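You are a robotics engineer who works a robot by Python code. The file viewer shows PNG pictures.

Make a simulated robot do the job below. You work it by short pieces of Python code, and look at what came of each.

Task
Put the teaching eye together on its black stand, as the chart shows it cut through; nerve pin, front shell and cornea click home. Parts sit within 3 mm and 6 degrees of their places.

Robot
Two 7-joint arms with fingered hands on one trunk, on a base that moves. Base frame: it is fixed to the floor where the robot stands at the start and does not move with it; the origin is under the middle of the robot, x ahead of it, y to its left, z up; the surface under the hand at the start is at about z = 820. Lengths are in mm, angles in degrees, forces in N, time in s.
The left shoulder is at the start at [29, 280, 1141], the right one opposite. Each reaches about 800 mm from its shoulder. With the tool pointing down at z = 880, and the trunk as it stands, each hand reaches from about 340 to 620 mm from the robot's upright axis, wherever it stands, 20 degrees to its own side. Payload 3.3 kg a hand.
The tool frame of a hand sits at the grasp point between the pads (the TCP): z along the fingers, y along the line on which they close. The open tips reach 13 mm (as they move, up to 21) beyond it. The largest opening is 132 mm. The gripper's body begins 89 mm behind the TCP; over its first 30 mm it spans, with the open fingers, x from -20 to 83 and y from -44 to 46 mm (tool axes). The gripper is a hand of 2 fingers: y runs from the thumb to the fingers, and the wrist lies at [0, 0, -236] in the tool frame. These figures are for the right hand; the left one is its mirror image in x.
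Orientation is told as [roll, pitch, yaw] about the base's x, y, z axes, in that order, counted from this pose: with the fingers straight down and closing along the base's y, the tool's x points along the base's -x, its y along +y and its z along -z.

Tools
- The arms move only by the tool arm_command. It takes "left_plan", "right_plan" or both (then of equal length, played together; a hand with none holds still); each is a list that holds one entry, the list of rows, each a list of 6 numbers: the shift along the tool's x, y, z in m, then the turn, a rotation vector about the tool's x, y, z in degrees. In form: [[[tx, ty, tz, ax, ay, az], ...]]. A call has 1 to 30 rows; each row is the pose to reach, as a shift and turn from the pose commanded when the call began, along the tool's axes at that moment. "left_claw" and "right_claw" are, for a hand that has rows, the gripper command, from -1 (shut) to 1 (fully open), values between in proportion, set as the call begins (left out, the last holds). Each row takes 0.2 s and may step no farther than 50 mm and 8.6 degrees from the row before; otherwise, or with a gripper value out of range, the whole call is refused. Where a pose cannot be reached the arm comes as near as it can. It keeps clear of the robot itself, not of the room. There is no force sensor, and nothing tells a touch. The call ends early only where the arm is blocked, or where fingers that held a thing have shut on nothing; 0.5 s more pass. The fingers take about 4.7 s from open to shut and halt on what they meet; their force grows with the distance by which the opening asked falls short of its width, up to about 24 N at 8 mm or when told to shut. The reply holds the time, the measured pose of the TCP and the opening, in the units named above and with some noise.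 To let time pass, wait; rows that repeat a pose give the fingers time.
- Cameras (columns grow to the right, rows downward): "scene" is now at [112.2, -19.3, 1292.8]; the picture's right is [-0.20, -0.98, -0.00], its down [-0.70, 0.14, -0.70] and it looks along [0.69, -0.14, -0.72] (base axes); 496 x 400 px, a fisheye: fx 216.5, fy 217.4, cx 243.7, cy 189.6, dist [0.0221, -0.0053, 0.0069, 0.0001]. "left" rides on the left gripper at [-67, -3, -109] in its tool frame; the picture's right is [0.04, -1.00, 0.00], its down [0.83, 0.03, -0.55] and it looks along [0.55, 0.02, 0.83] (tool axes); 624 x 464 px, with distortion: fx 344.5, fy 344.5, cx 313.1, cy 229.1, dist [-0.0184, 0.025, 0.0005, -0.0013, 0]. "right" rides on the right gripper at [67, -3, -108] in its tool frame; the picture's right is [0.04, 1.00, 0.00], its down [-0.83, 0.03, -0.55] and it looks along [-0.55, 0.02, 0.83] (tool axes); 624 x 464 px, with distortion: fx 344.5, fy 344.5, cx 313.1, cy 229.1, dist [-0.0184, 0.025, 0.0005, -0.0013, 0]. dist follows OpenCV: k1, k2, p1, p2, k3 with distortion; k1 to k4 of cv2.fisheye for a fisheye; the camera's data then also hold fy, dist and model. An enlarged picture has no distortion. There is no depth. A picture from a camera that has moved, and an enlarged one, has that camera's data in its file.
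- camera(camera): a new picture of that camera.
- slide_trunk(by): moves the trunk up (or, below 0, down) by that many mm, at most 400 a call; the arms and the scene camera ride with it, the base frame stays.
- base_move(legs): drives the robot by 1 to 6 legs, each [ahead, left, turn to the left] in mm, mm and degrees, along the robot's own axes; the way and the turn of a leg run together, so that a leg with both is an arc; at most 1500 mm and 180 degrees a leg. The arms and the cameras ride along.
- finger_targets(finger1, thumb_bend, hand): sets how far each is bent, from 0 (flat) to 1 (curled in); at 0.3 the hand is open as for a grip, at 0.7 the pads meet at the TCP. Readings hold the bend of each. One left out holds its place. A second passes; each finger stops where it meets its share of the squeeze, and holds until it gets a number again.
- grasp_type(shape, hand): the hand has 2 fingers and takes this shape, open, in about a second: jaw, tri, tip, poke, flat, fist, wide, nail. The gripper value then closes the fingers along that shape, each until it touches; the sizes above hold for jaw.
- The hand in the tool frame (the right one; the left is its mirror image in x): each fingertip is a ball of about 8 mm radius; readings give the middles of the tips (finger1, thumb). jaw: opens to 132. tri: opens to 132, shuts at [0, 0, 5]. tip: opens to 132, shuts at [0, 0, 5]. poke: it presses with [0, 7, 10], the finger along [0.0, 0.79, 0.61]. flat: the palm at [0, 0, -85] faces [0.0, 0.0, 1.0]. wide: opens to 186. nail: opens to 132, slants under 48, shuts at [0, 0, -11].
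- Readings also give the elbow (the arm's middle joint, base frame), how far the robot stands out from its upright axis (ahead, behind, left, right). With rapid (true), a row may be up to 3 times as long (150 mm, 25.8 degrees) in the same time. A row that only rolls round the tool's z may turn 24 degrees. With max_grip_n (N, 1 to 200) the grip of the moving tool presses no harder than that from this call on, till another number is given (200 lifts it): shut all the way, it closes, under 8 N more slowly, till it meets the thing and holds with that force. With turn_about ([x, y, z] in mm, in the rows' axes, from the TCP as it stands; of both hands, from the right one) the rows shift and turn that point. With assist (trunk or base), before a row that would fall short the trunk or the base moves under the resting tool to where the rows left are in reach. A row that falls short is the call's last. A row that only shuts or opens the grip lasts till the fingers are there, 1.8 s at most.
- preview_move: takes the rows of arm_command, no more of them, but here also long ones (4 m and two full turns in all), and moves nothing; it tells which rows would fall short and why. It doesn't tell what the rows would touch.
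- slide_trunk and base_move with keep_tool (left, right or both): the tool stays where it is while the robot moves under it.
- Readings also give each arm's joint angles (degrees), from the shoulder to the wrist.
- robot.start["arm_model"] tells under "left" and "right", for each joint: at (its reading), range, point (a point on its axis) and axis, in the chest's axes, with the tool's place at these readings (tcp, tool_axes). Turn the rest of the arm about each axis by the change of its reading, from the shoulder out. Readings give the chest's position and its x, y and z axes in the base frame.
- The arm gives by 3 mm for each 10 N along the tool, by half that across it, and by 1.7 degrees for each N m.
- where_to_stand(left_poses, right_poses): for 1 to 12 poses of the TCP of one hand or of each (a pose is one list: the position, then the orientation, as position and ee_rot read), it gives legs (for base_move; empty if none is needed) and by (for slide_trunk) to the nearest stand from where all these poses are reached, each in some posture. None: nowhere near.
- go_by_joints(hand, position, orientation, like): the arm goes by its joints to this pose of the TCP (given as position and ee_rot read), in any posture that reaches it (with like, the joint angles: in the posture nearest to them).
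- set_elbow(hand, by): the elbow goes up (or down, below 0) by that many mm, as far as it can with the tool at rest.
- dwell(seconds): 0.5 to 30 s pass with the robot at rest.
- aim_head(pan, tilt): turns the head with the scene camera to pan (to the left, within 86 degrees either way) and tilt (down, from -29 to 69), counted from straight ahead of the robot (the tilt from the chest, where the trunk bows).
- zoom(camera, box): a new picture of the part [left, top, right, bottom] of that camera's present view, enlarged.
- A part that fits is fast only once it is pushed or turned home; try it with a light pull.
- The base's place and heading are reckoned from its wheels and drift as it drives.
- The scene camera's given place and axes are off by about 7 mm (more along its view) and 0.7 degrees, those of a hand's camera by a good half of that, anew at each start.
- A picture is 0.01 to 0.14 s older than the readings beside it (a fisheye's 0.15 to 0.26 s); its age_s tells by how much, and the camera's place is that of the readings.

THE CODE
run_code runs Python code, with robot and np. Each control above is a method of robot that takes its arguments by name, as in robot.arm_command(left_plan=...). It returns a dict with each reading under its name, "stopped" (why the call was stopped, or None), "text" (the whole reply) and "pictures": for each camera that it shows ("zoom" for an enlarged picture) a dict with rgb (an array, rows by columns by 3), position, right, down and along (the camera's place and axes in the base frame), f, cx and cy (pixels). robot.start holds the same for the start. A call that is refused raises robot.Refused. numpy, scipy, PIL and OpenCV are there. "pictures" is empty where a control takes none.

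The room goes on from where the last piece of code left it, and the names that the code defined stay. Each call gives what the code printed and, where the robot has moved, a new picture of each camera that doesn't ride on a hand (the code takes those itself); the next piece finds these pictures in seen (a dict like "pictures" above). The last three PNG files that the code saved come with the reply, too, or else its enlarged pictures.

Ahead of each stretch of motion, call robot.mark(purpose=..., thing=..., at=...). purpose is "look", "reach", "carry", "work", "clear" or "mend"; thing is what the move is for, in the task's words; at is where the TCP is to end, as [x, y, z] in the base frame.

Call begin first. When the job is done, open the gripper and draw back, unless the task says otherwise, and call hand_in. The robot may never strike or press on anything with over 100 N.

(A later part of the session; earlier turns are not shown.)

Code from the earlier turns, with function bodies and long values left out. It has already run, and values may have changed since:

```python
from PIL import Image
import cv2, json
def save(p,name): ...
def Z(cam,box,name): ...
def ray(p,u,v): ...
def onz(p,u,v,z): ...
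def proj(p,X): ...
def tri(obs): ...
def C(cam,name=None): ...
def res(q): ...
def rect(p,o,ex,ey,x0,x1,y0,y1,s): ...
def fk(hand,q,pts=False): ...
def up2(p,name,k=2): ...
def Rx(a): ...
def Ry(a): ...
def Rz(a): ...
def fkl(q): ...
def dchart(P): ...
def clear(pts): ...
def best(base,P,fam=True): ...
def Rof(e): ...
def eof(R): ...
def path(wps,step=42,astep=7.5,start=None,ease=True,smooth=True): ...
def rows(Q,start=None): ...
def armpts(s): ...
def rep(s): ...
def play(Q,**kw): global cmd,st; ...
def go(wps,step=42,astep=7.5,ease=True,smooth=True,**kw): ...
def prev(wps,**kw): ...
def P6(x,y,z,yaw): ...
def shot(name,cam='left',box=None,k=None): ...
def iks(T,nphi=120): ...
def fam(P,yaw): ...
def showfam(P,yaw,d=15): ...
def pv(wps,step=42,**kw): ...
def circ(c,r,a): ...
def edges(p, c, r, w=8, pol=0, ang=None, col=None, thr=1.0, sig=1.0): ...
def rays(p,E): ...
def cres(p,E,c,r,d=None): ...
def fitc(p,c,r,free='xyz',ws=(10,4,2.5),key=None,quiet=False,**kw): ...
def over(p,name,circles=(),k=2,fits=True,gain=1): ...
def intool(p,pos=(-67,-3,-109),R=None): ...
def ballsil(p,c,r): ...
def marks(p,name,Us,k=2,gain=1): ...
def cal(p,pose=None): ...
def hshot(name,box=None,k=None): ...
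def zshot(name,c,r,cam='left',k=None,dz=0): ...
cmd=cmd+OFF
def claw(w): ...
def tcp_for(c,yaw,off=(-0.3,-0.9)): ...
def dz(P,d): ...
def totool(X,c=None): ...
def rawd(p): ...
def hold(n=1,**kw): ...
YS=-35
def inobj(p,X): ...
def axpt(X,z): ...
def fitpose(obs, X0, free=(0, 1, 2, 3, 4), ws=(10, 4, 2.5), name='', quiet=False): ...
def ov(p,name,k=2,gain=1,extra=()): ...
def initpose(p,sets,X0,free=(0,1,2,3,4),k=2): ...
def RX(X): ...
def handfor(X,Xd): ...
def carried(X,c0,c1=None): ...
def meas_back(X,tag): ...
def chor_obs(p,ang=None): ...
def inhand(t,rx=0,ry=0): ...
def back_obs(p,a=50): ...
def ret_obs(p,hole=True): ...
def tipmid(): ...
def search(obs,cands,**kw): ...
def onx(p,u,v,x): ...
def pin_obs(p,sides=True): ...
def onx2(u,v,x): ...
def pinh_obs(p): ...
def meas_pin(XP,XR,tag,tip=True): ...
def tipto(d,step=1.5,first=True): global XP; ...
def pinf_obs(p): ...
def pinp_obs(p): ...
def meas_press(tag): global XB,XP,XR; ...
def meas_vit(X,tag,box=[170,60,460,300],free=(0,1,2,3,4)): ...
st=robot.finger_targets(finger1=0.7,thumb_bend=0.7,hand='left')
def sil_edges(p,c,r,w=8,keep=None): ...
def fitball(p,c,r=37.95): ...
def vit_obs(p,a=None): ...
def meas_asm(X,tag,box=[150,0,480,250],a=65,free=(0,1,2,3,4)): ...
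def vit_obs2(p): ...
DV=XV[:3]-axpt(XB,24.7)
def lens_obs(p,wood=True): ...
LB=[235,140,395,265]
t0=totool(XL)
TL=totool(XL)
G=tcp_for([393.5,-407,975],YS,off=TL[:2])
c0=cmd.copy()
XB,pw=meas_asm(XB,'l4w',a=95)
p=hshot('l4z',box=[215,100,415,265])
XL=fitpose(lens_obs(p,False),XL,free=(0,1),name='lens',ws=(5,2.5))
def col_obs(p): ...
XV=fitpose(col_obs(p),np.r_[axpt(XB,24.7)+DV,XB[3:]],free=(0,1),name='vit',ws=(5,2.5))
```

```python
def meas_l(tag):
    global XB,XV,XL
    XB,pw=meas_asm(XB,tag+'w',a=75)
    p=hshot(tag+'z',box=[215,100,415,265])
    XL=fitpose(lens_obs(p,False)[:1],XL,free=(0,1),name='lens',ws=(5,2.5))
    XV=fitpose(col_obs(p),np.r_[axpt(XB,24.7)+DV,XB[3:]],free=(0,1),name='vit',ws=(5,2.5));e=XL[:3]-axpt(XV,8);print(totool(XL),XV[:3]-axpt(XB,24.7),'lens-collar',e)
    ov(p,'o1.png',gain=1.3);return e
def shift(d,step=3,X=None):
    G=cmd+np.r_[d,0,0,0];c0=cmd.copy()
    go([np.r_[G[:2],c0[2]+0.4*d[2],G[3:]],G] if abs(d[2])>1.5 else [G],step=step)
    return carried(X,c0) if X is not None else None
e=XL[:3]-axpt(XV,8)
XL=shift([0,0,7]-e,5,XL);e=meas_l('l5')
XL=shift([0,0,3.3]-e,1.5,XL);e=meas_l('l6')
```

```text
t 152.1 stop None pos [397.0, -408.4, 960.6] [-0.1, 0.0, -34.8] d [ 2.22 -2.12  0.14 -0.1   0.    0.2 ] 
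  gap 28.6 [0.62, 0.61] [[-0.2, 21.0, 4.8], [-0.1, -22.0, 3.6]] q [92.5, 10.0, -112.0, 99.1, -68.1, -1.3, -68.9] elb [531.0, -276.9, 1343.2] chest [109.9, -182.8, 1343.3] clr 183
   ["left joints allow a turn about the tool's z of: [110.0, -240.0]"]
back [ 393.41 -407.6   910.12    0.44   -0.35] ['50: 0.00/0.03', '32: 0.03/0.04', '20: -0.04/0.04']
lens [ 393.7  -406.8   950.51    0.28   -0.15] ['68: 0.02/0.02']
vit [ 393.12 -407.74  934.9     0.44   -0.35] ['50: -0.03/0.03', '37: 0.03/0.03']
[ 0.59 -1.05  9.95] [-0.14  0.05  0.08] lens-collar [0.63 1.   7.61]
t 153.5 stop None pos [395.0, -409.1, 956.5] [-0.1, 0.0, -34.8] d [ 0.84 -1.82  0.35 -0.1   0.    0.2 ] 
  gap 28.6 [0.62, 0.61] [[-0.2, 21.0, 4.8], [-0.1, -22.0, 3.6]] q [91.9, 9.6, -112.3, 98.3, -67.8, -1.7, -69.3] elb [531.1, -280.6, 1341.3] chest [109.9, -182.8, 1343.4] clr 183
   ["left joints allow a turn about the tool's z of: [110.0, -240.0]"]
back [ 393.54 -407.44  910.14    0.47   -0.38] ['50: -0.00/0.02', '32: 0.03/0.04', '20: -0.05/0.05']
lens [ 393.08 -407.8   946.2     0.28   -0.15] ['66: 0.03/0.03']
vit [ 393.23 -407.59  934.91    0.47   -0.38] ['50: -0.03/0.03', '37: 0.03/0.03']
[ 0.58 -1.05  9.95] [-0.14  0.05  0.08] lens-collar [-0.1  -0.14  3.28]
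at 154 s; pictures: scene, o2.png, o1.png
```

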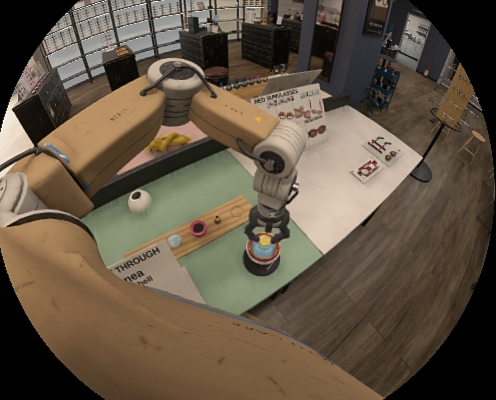

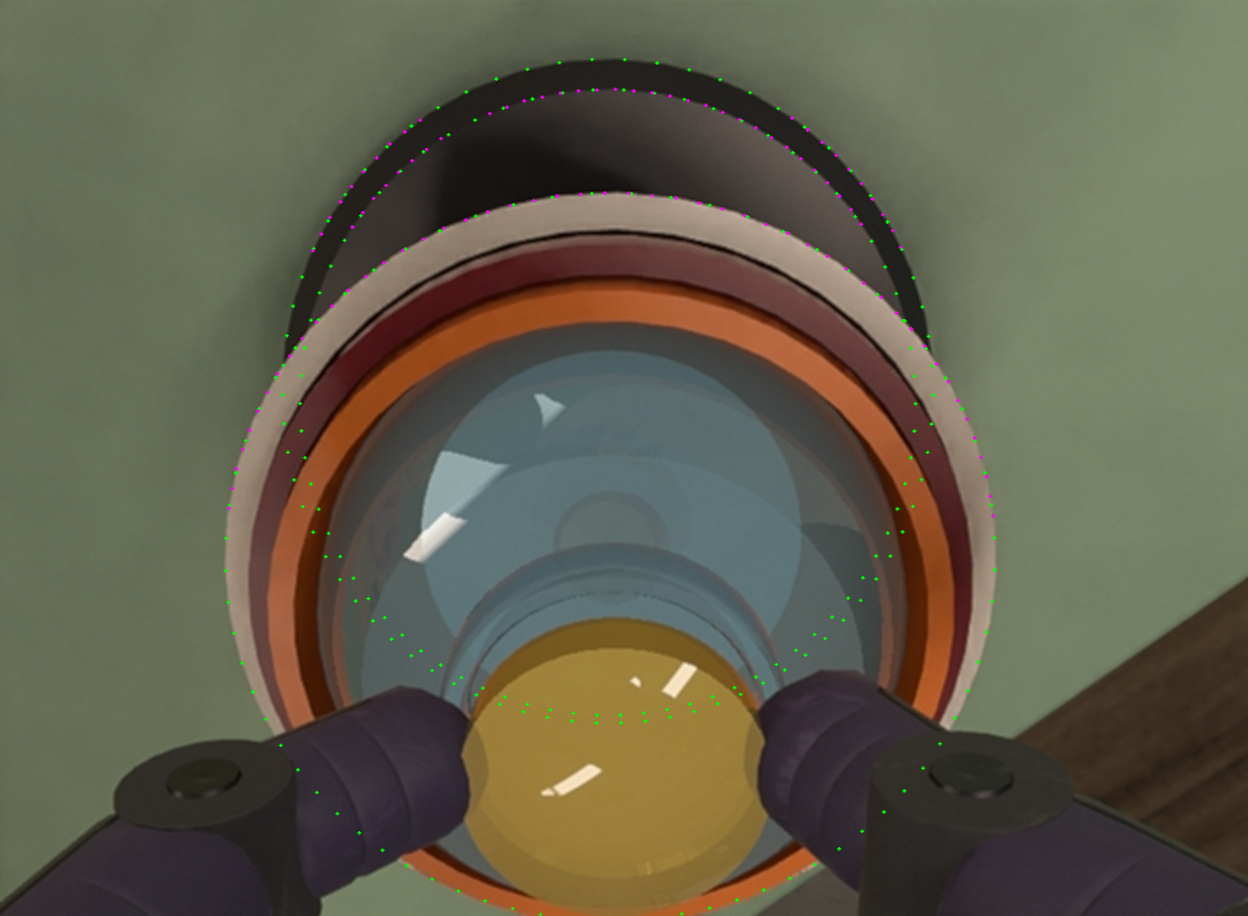

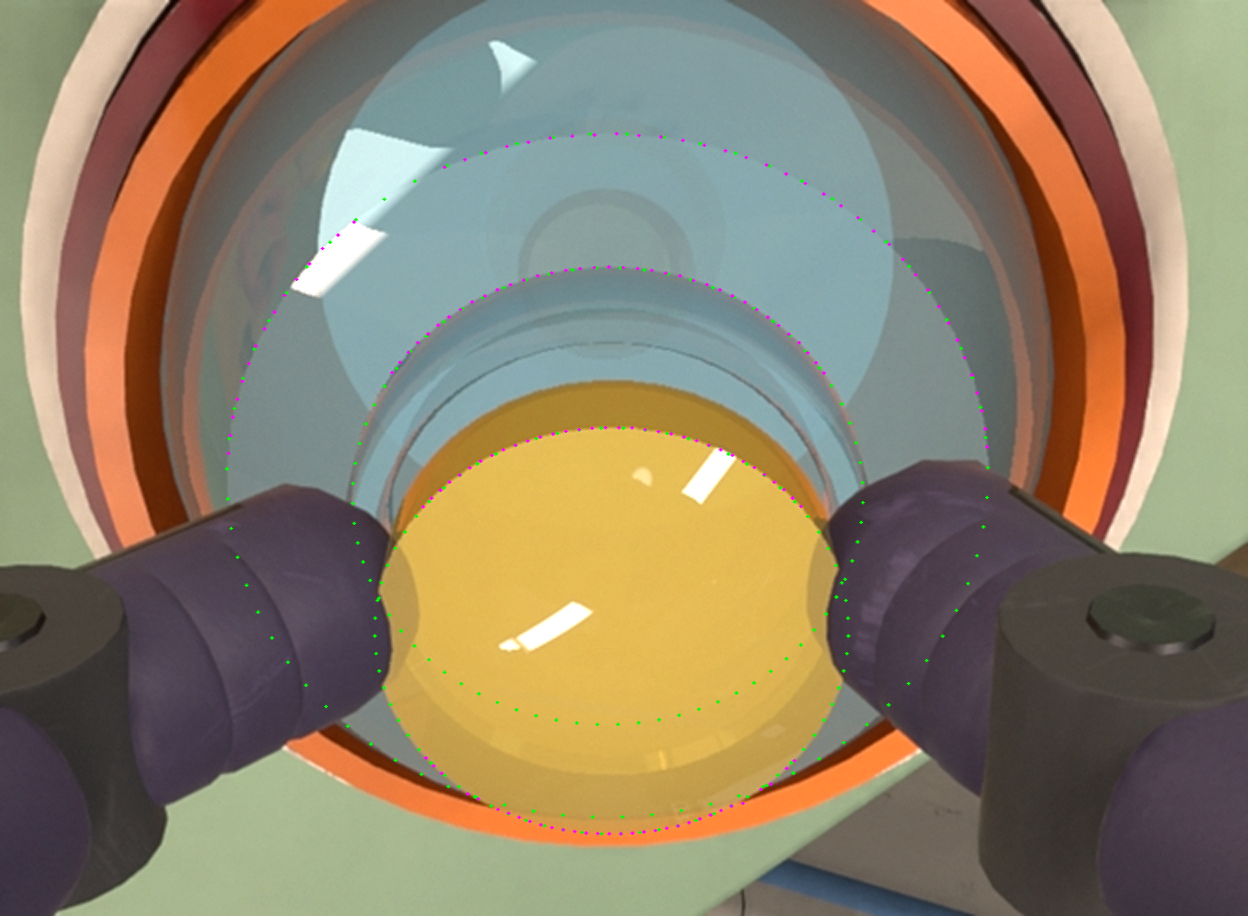

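```python
robot.mark(purpose='clear',thing='lens',at=[395.,-406.,978.])
hold(1,left_claw=claw(44))
go([P6(395,-406,978,YS)],step=12)
XB,pw=meas_asm(XB,'l7w',a=90)
p=zshot('l7z',axpt(XB,30),33,dz=8)
XV=fitpose(vit_obs2(p)[::2],np.r_[axpt(XB,24.7)+DV,XB[3:]],free=(0,1,2),name='vit',ws=(5,2.5))
XL=fitpose(lens_obs(p,False)[:1],XV,name='lens',ws=(8,4,2.5));print(XL-XV)
ov(p,'o1.png',gain=1.3)
zshot('l7s',[397,-405,950],30,'scene',k=2,dz=15);
```

```text
t 154.5 stop None pos [395.1, -409.2, 956.6] [-0.1, 0.0, -34.8] d [ 0.94 -1.92  0.45 -0.1   0.    0.2 ] 
  gap 43.8 [0.57, 0.57] [[0.4, 28.8, 5.4], [-0.8, -30.1, 4.7]] q [91.9, 9.6, -112.3, 98.3, -67.8, -1.6, -69.3] elb [531.1, -280.6, 1341.3] chest [109.9, -182.8, 1343.4] clr 183
   ["left joints allow a turn about the tool's z of: [110.0, -240.0]"]
t 155.4 stop None pos [396.4, -407.1, 978.6] [-0.2, 0.0, -34.8] d [ 1.4 -1.1  0.6 -0.2  0.   0.2] 
  gap 43.9 [0.57, 0.57] [[0.3, 30.0, 5.6], [-0.8, -30.1, 4.7]] q [94.6, 10.6, -110.4, 100.9, -69.7, 0.3, -67.7] elb [533.6, -278.1, 1355.2] chest [109.9, -182.7, 1343.4] clr 185
   ["left joints allow a turn about the tool's z of: [110.0, -240.0]"]
back [ 393.2  -406.87  910.32    0.55   -0.37] ['60: -0.01/0.03', '32: 0.03/0.03', '20: -0.06/0.06']
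vit [ 392.94 -407.1   935.41    0.55   -0.37] ['85: -0.02/0.04', '37: 0.06/0.06']
lens [ 392.44 -406.44  935.13    0.26   -0.23] ['71: 0.00/0.01']
[-0.5   0.66 -0.28 -0.29  0.13]
at 155 s; pictures: scene, o2.png, o1.png, l7s.png
```

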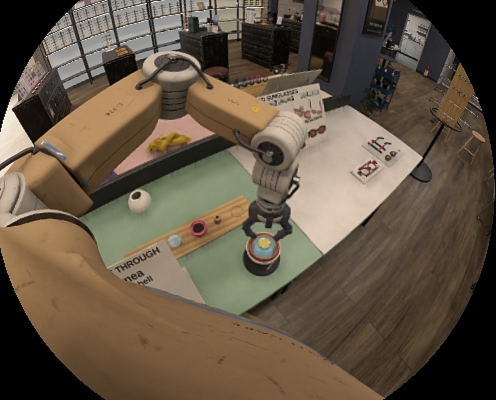

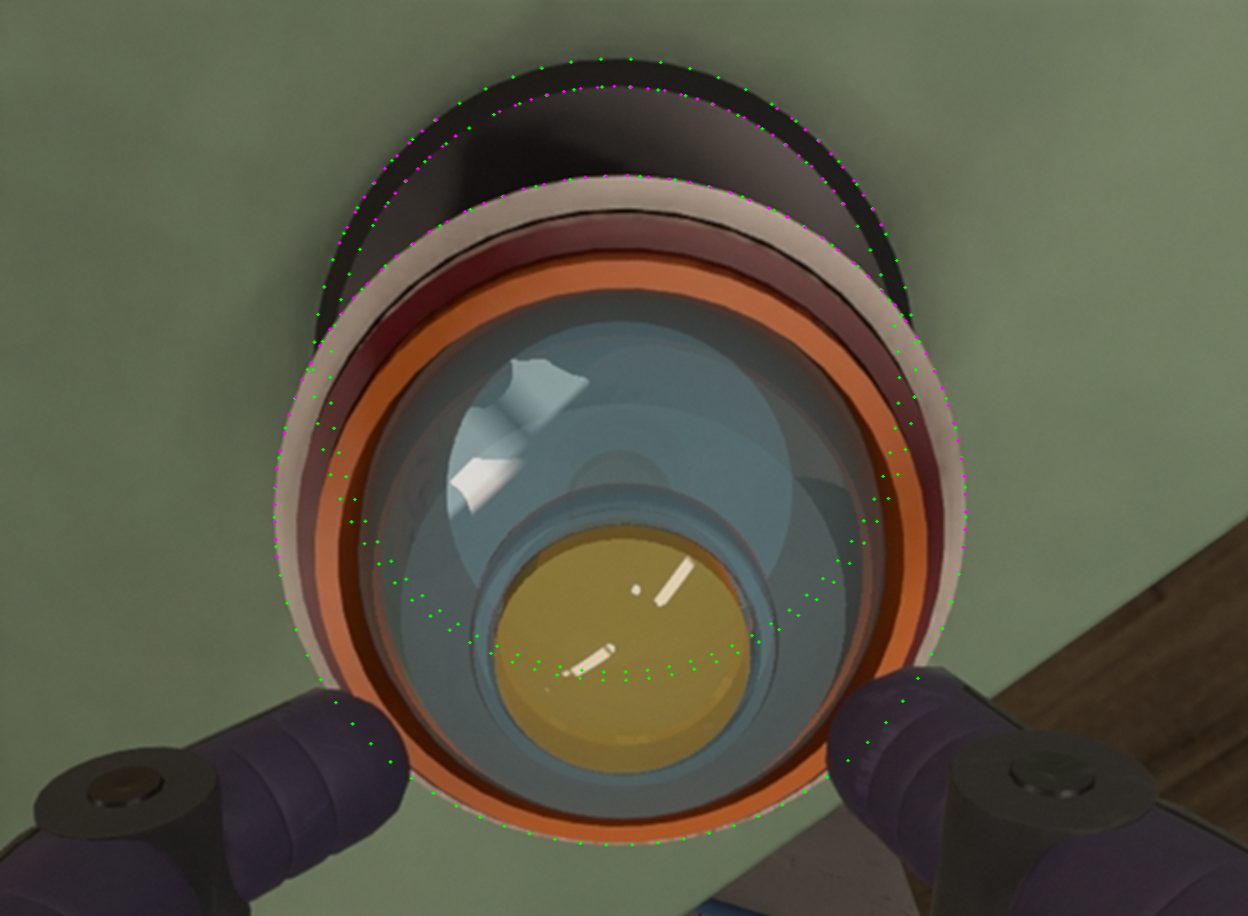

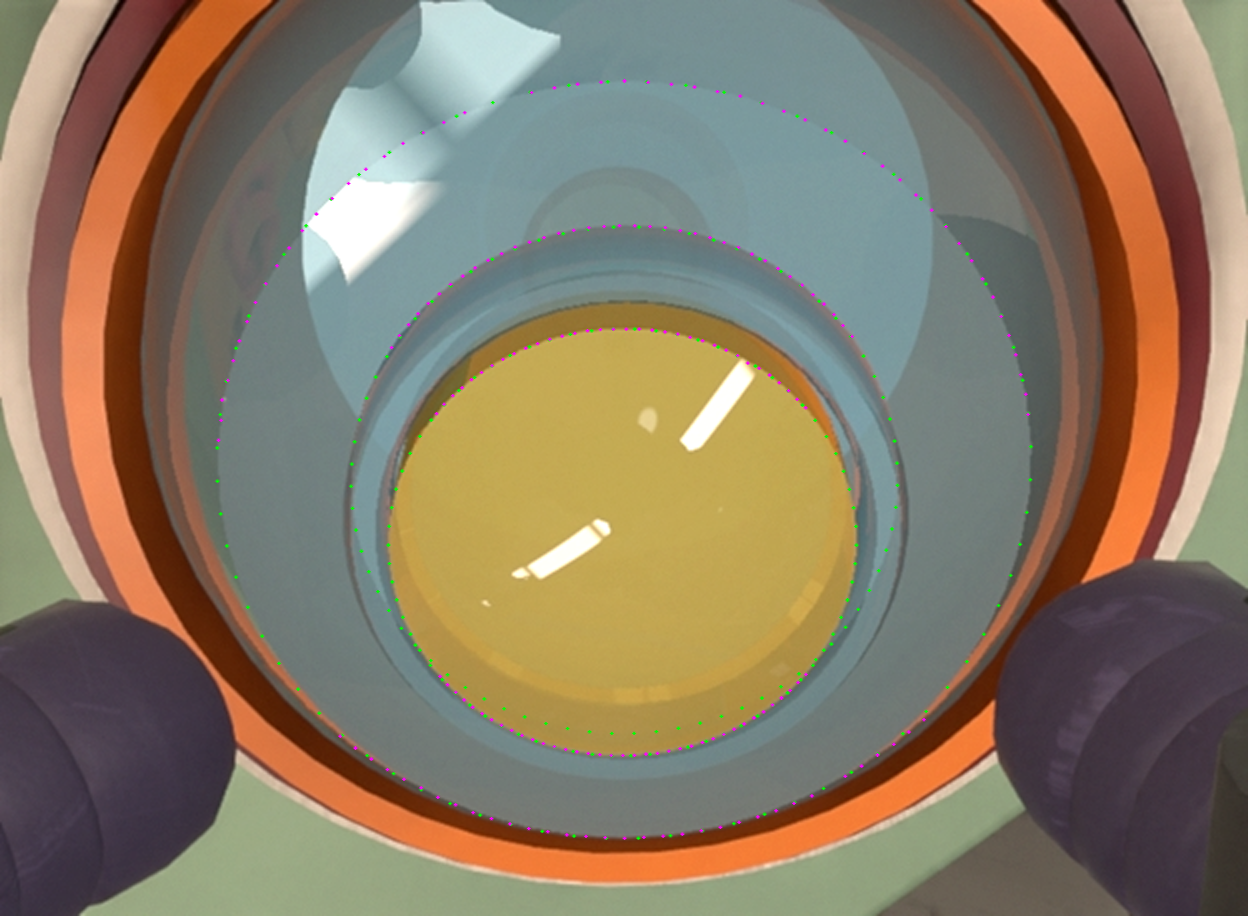

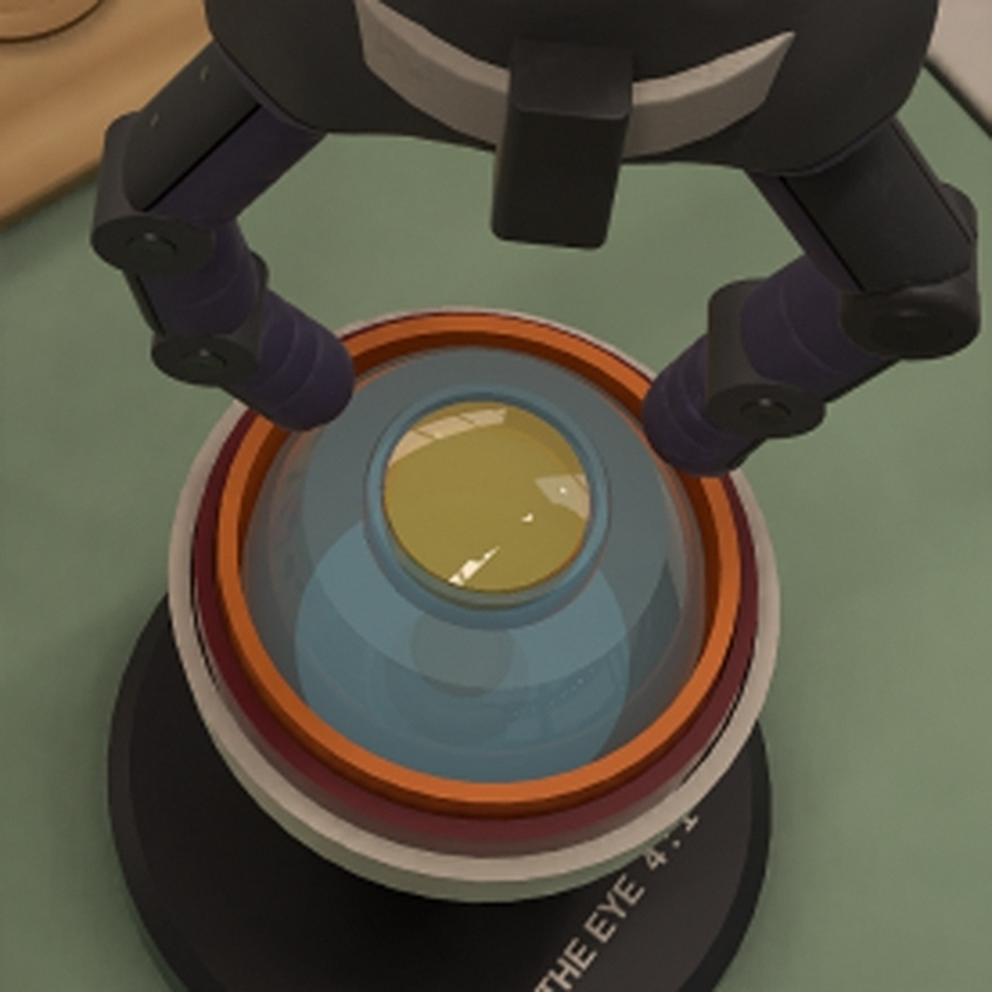

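```python
robot.mark(purpose='reach',thing='ciliary ring',at=[578.,-268.,852.])
go([P6(480,-365,975,-36),P6(560,-290,930,-38),P6(578,-267,886,-38)],step=28,left_claw=claw(71))
p=zshot('r0z',[578,-267,852],40,dz=20,k=2)
```

```text
t 158.8 stop None pos [579.1, -267.5, 886.2] [-0.1, 0.1, -38.1] d [ 1.1 -0.5  0.2 -0.1  0.1 -0.1] 
  gap 70.3 [0.49, 0.49] [[0.1, 43.4, 5.1], [0.1, -43.9, 4.5]] q [86.8, 47.8, -124.6, 103.7, -53.9, -10.5, -107.4] elb [636.8, -118.3, 1313.4] chest [111.5, -182.2, 1342.0] clr 109
   ["left joints allow a turn about the tool's z of: [70.0, -290.0]"]
at 159 s; pictures: scene, r0z.png
```

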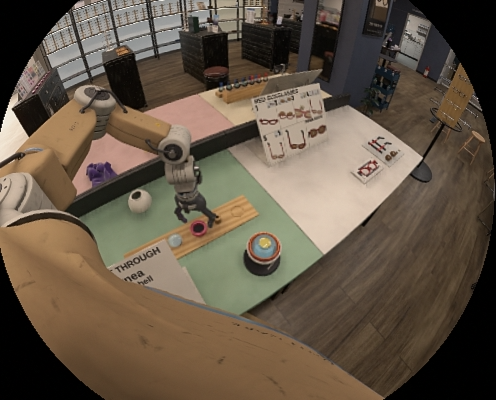

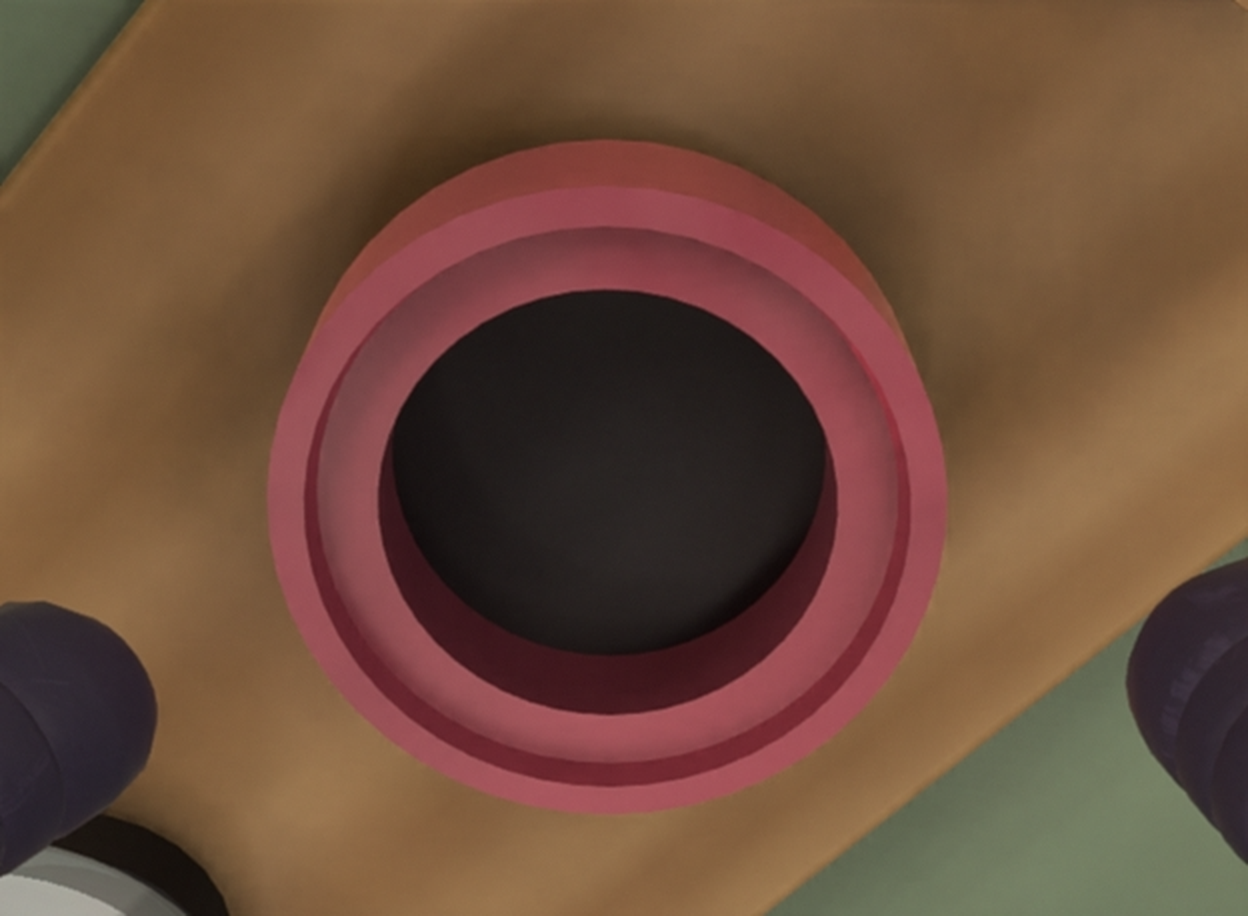

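```python
def ring_obs(p): return [(p,15,29,dict(col=[-0.6,0.6,-0.6],ang=[(-55,55),(120,240)],thr=0.3)),(p,12,20,dict(col=[1,-0.6,0],thr=0.3)),(p,15,25.9,dict(col=[1,0,0],ang=[(115,245)],wmax=5))]
XG=initpose(p,[(15,29,[(268,500),(947,490),(610,814),(605,185)])],[578,-267,837,0.3,-0.2],free=(0,1,2))
XG=fitpose(ring_obs(p),XG,name='ring',ws=(5,2.5));print(totool(XG))
G=tcp_for([XG[0],XG[1],XG[2]+15.3],-38,off=(0.3,-1.1))
go([dz(G,18),G],step=6)
RB=[195,100,435,290]
p=hshot('r1z',box=RB);XG=fitpose(ring_obs(p),XG,name='ring',ws=(12,5,2.5));t=totool(XG);print(t)
if abs(t[0]-0.3)<1.2 and abs(t[1]+1.1)<2 and abs(t[2]-15.3)<1.5:
    hold(1,left_claw=-1,max_grip_n=8)
    robot.mark(purpose='carry',thing='ciliary ring',at=[395.,-406.,951.])
    c0=cmd.copy();go([dz(cmd,22)],step=7)
    p=hshot('r2z',box=RB);XG=fitpose(ring_obs(p),carried(XG,c0),name='ring',ws=(14,5,2.5));t=totool(XG);print(t)
ov(p,'o1.png')
```

```text
ring [ 579.65 -266.47  836.81    0.38   -0.2 ] ['74: -0.00/0.02', '90: -0.02/0.03', '44: 0.03/0.03']
[-0.98  1.43 49.19]
t 160.7 stop None pos [581.0, -267.8, 852.4] [-0.1, 0.1, -38.1] d [ 0.44 -2.01  0.29 -0.1   0.1  -0.1 ] 
  gap 70.3 [0.49, 0.49] [[0.1, 43.4, 5.1], [0.1, -43.9, 4.5]] q [81.4, 45.8, -125.2, 97.6, -49.1, -11.2, -110.9] elb [633.4, -121.9, 1290.3] chest [111.5, -182.3, 1342.0] clr 107
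   ["left joints allow a turn about the tool's z of: [70.0, -300.0]"]
ring [ 579.55 -266.73  836.98    0.32   -0.19] ['75: -0.01/0.02', '90: -0.02/0.04', '44: 0.02/0.02']
[ 0.22 -1.36 15.13]
t 162.0 stop None pos [581.1, -267.7, 852.5] [-0.1, 0.1, -38.1] d [ 0.54 -1.91  0.39 -0.1   0.1  -0.1 ] 
  gap 52.2 [0.54, 0.54] [[-0.3, 33.9, 5.3], [0.0, -34.1, 4.3]] q [81.4, 45.9, -125.2, 97.7, -49.1, -11.2, -110.9] elb [633.4, -121.9, 1290.3] chest [111.5, -182.2, 1342.0] clr 106
   ["left joints allow a turn about the tool's z of: [70.0, -300.0]"]
t 163.4 stop None pos [581.1, -266.8, 874.4] [-0.1, 0.0, -38.1] d [ 0.54 -1.01  0.29 -0.1   0.   -0.1 ] 
  gap 52.2 [0.54, 0.54] [[-0.3, 33.9, 5.3], [0.0, -34.1, 4.3]] q [84.6, 47.5, -124.4, 101.2, -52.4, -10.7, -109.3] elb [638.5, -116.6, 1304.4] chest [111.5, -182.2, 1342.0] clr 109
   ["left joints allow a turn about the tool's z of: [70.0, -290.0]"]
ring [ 579.86 -266.44  859.21    0.24   -0.37] ['74: -0.01/0.03', '90: -0.02/0.04', '44: 0.02/0.02']
[ 0.15 -0.94 14.89]
at 163 s; pictures: scene, o1.png
```

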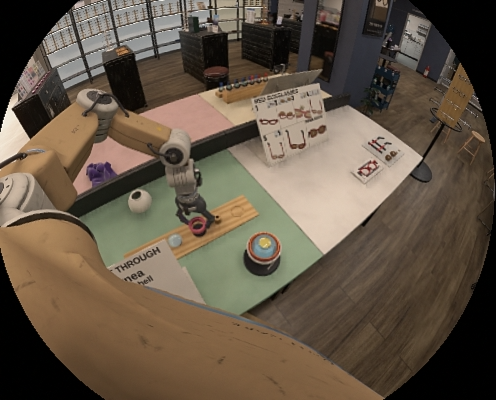

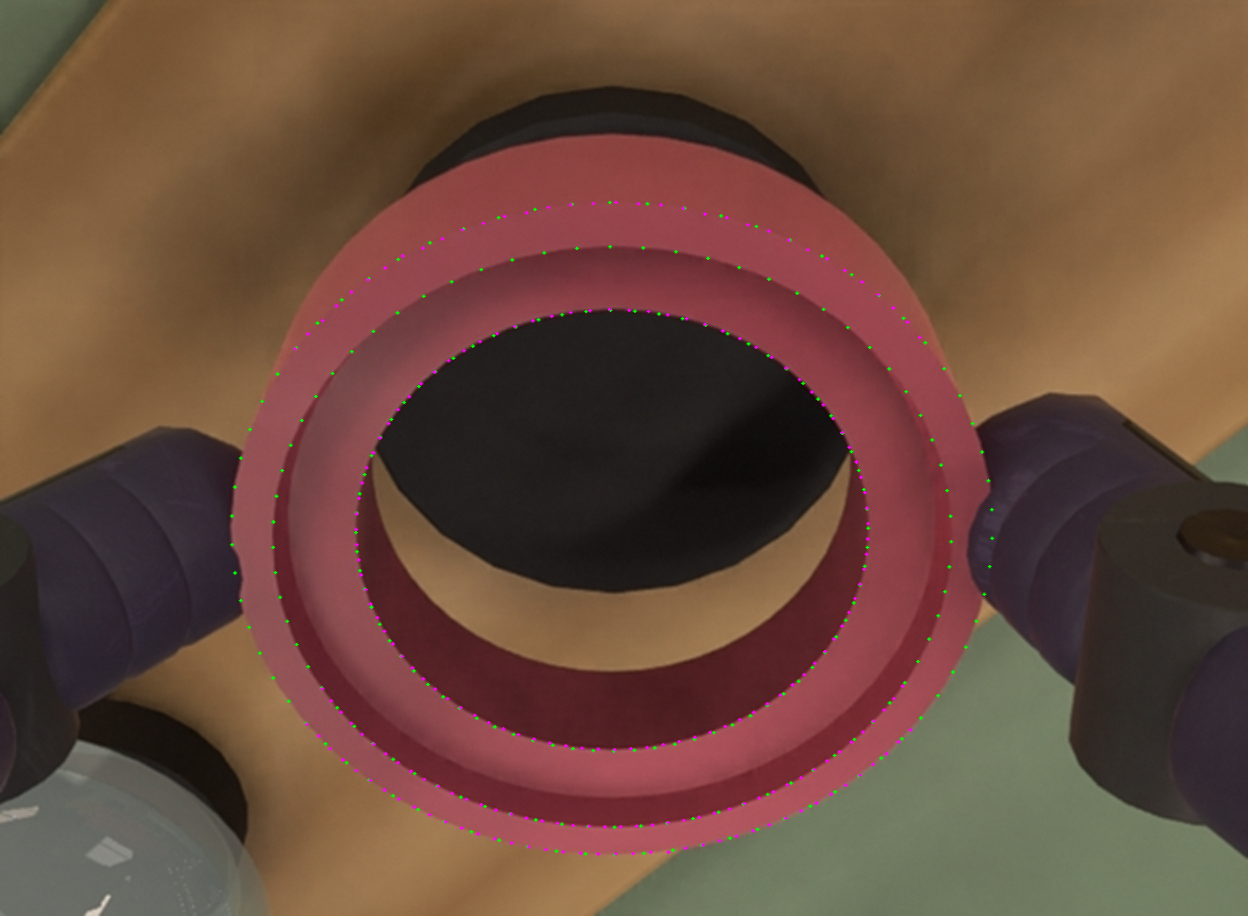

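```python
import inspect
G=tcp_for([XV[0],XV[1],972],YS,off=(0.15,-0.94))
wps=[P6(572,-275,915,-38),P6(520,-322,972,-37),P6(440,-378,980,-35),G]
print(G,pv(wps))
robot.mark(purpose='carry',thing='ciliary ring',at=[float(G[0]),float(G[1]),950.])
c0=cmd.copy()
go(wps,step=30)
XG=carried(XG,c0);print(XG)
p=hshot('g5')
Image.fromarray(cv2.resize(p['rgb'],None,fx=2,fy=2,interpolation=cv2.INTER_CUBIC)).save('o1.png')
print(RB)
```

```text
[ 393.6  -406.41  972.      0.      0.    -35.  ] ok
t 166.8 stop None pos [393.5, -406.9, 972.4] [-0.1, 0.0, -35.3] d [-0.1  -0.49  0.4  -0.1   0.   -0.3 ] 
  gap 52.2 [0.54, 0.54] [[-0.3, 33.9, 5.3], [0.0, -34.1, 4.3]] q [93.2, 10.3, -110.1, 100.1, -70.0, -0.7, -68.5] elb [534.7, -278.9, 1350.2] chest [109.9, -183.6, 1342.1] clr 185
   ["left joints allow a turn about the tool's z of: [110.0, -240.0]"]
[ 392.93 -407.1   957.11    0.26   -0.36]
[195, 100, 435, 290]
at 167 s; pictures: scene, o1.png
```

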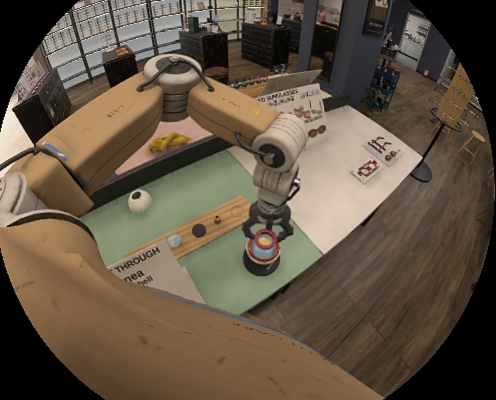

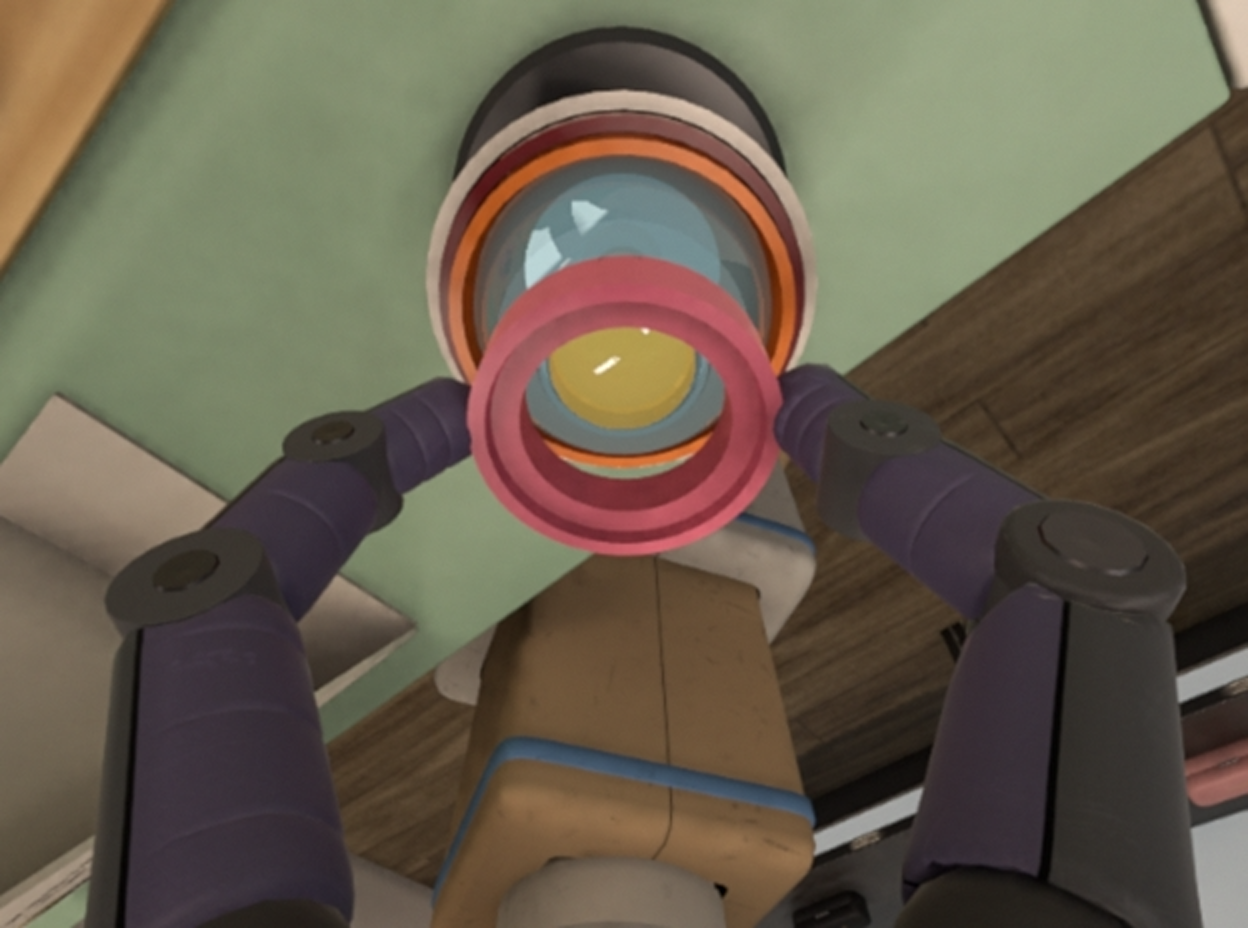

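```python
XB,pw=meas_asm(XB,'g5w',a=80)
pr=hshot('g5r',box=RB)
XG=fitpose(ring_obs(pr),XG,name='ring');ov(pr,'o1.png')
XV=np.r_[axpt(XB,25)+DV,XB[3:]]
print(XV,totool(XG),XV[:3]-XG[:3])
```

```text
back [ 394.14 -406.92  910.36    0.55   -0.4 ] ['54: -0.00/0.03', '33: 0.03/0.03', '20: -0.05/0.05']
ring [ 392.93 -407.11  957.14    0.31   -0.35] ['74: -0.01/0.03', '89: -0.01/0.08', '44: 0.02/0.02']
[ 393.83 -407.08  935.43    0.55   -0.4 ] [ 0.15 -0.95 14.86] [  0.89   0.02 -21.71]
at 167 s; pictures: o2.png, o1.png
```

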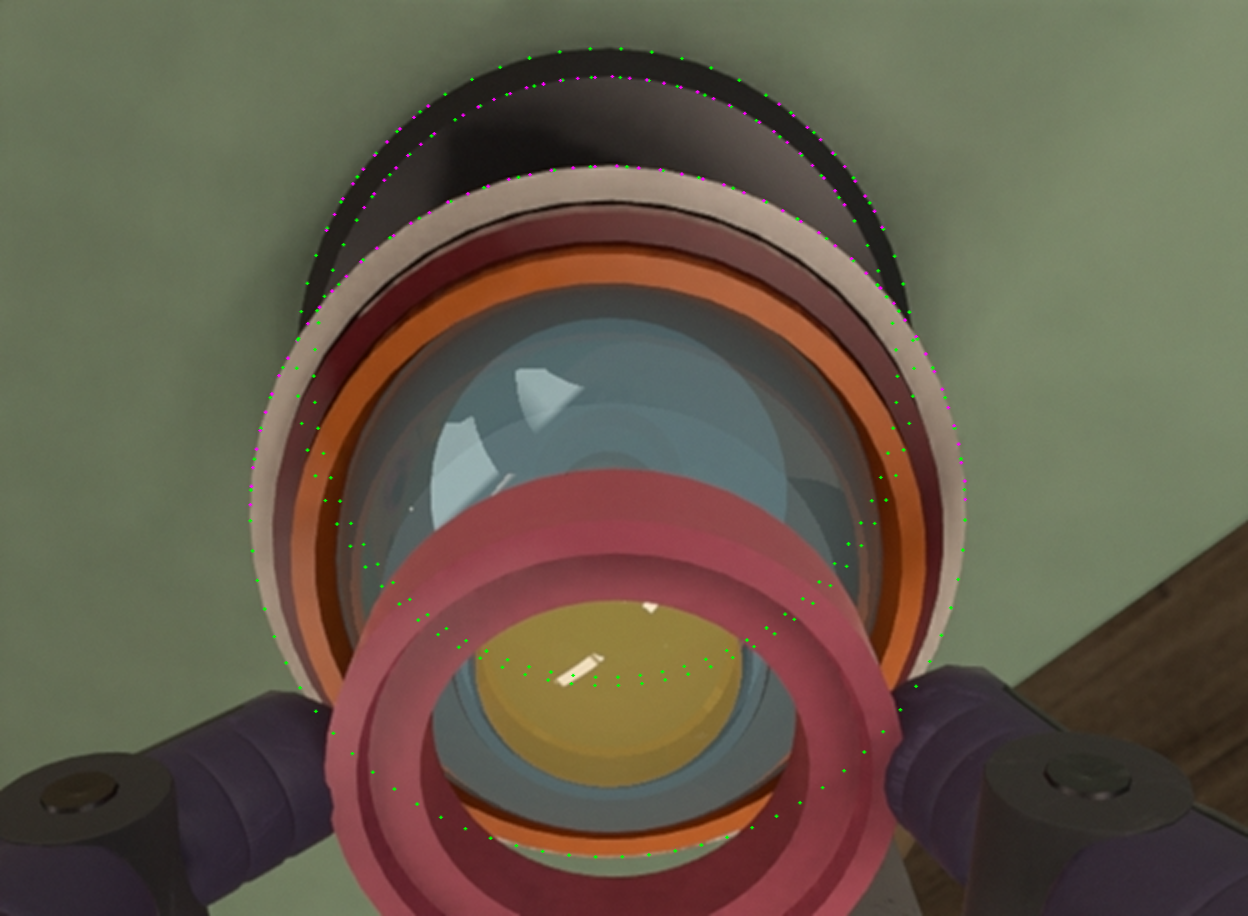

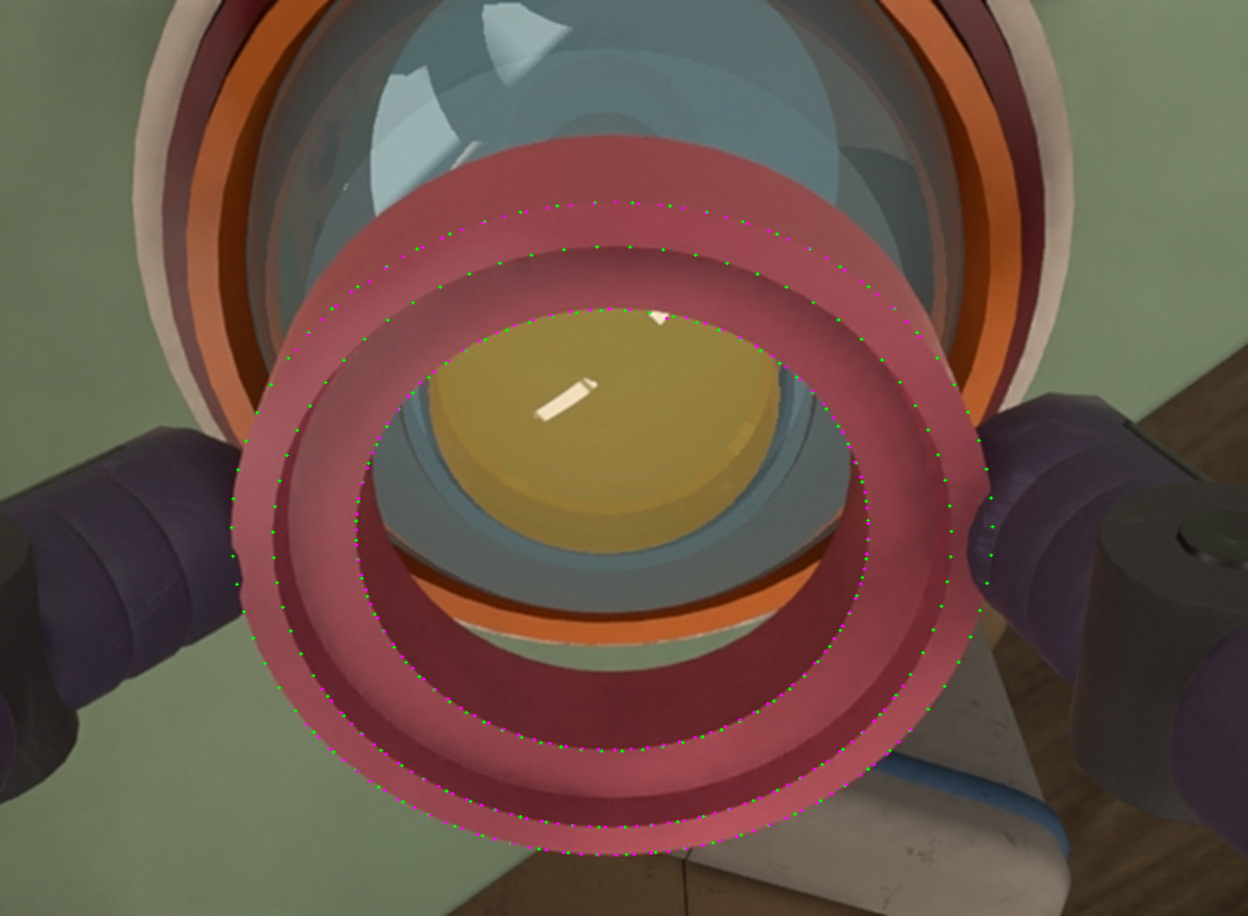

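```python
T=axpt(XV,10)
XG=shift(T-XG[:3],step=5,X=XG)
XB,pw=meas_asm(XB,'g6w',a=80)
pr=hshot('g6r',box=RB)
XG=fitpose(ring_obs(pr),XG,name='ring')
XV=np.r_[axpt(XB,25)+DV,XB[3:]]
ov(pr,'o1.png',extra=[proj(inobj(pr,XV),circ([0,0,8],19.4,np.arange(0,360,6.))),proj(inobj(pr,XV),circ([0,0,0],19.4,np.arange(0,360,6.)))])
print(XV,totool(XG),axpt(XV,8)-XG[:3])
```

```text
t 167.9 stop None pos [395.1, -408.0, 961.4] [-0.1, 0.0, -35.2] d [ 0.68 -1.51  1.11 -0.1   0.   -0.2 ] 
  gap 52.2 [0.54, 0.54] [[-0.3, 33.9, 5.3], [0.0, -34.1, 4.3]] q [91.8, 10.1, -111.0, 98.9, -69.0, -1.9, -69.5] elb [533.7, -276.0, 1340.3] chest [109.8, -183.7, 1342.1] clr 184
   ["left joints allow a turn about the tool's z of: [110.0, -240.0]"]
back [ 393.9  -407.15  910.2     0.54   -0.39] ['54: -0.01/0.03', '31: 0.03/0.03', '20: -0.06/0.06']
ring [ 393.77 -407.19  945.45    0.3    -0.36] ['74: -0.01/0.03', '90: -0.02/0.08', '44: 0.02/0.02']
[ 393.6  -407.31  935.27    0.54   -0.39] [ 0.14 -0.95 14.85] [-0.23 -0.19 -2.18]
at 168 s; pictures: scene, o2.png, o1.png
```

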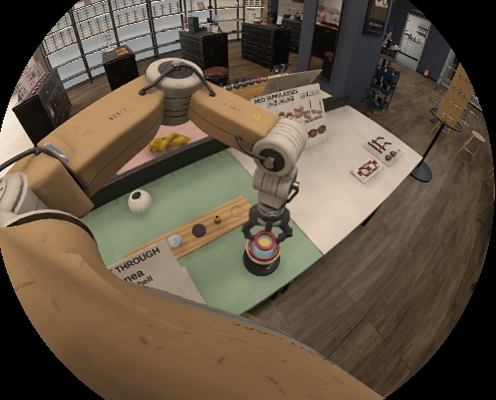

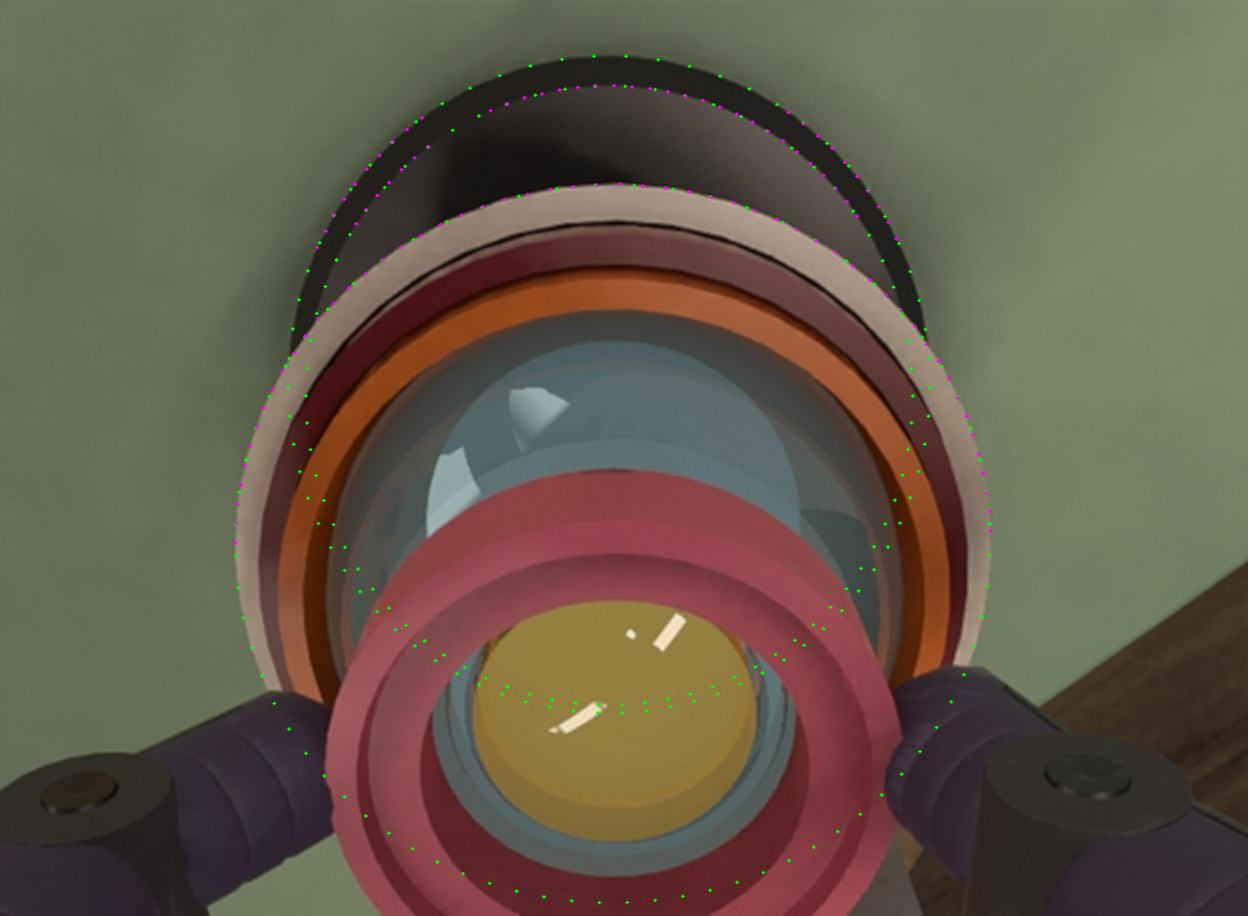

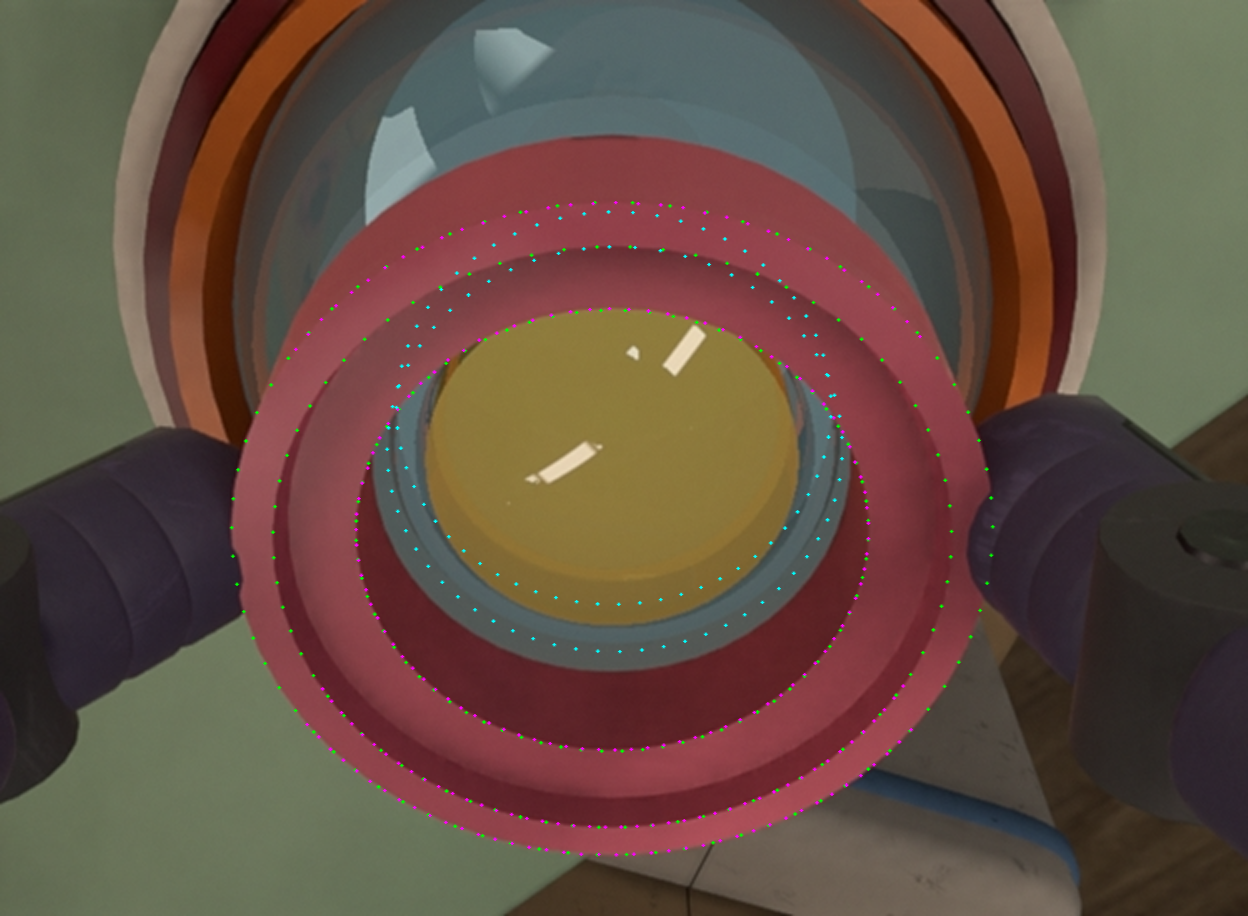

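```python
T=axpt(XV,0.4)
d=T-XG[:3];d[:2]*=0.7
XG=shift(d,step=3,X=XG)
XB,pw=meas_asm(XB,'g7w',a=80)
pr=hshot('g7r',box=RB)
XG=fitpose(ring_obs(pr),XG,name='ring')
XV=np.r_[axpt(XB,25)+DV,XB[3:]]
ov(pr,'o1.png',extra=[proj(inobj(pr,XV),circ([0,0,8],19.4,np.arange(0,360,6.)))])
print(XV,totool(XG),axpt(XV,0)-XG[:3])
```

```text
t 169.2 stop None pos [394.1, -406.4, 952.0] [-0.1, 0.0, -35.2] d [-0.2   0.17  1.48 -0.1   0.   -0.2 ] 
  gap 52.1 [0.54, 0.54] [[-0.3, 33.9, 5.3], [0.0, -34.1, 4.3]] q [90.6, 9.9, -111.8, 97.8, -68.2, -2.8, -70.3] elb [532.3, -280.1, 1337.5] chest [109.8, -183.7, 1342.1] clr 182
   ["left joints allow a turn about the tool's z of: [110.0, -240.0]"]
back [ 393.38 -407.36  909.79    0.54   -0.39] ['54: -0.01/0.03', '32: 0.03/0.04', '20: -0.04/0.05']
ring [ 393.64 -407.27  935.66    0.31   -0.34] ['75: -0.01/0.03', '90: -0.02/0.06', '44: 0.02/0.02']
[ 393.08 -407.51  934.87    0.54   -0.39] [ 0.14 -0.95 14.86] [-0.56 -0.24 -0.79]
at 169 s; pictures: scene, o2.png, o1.png
```

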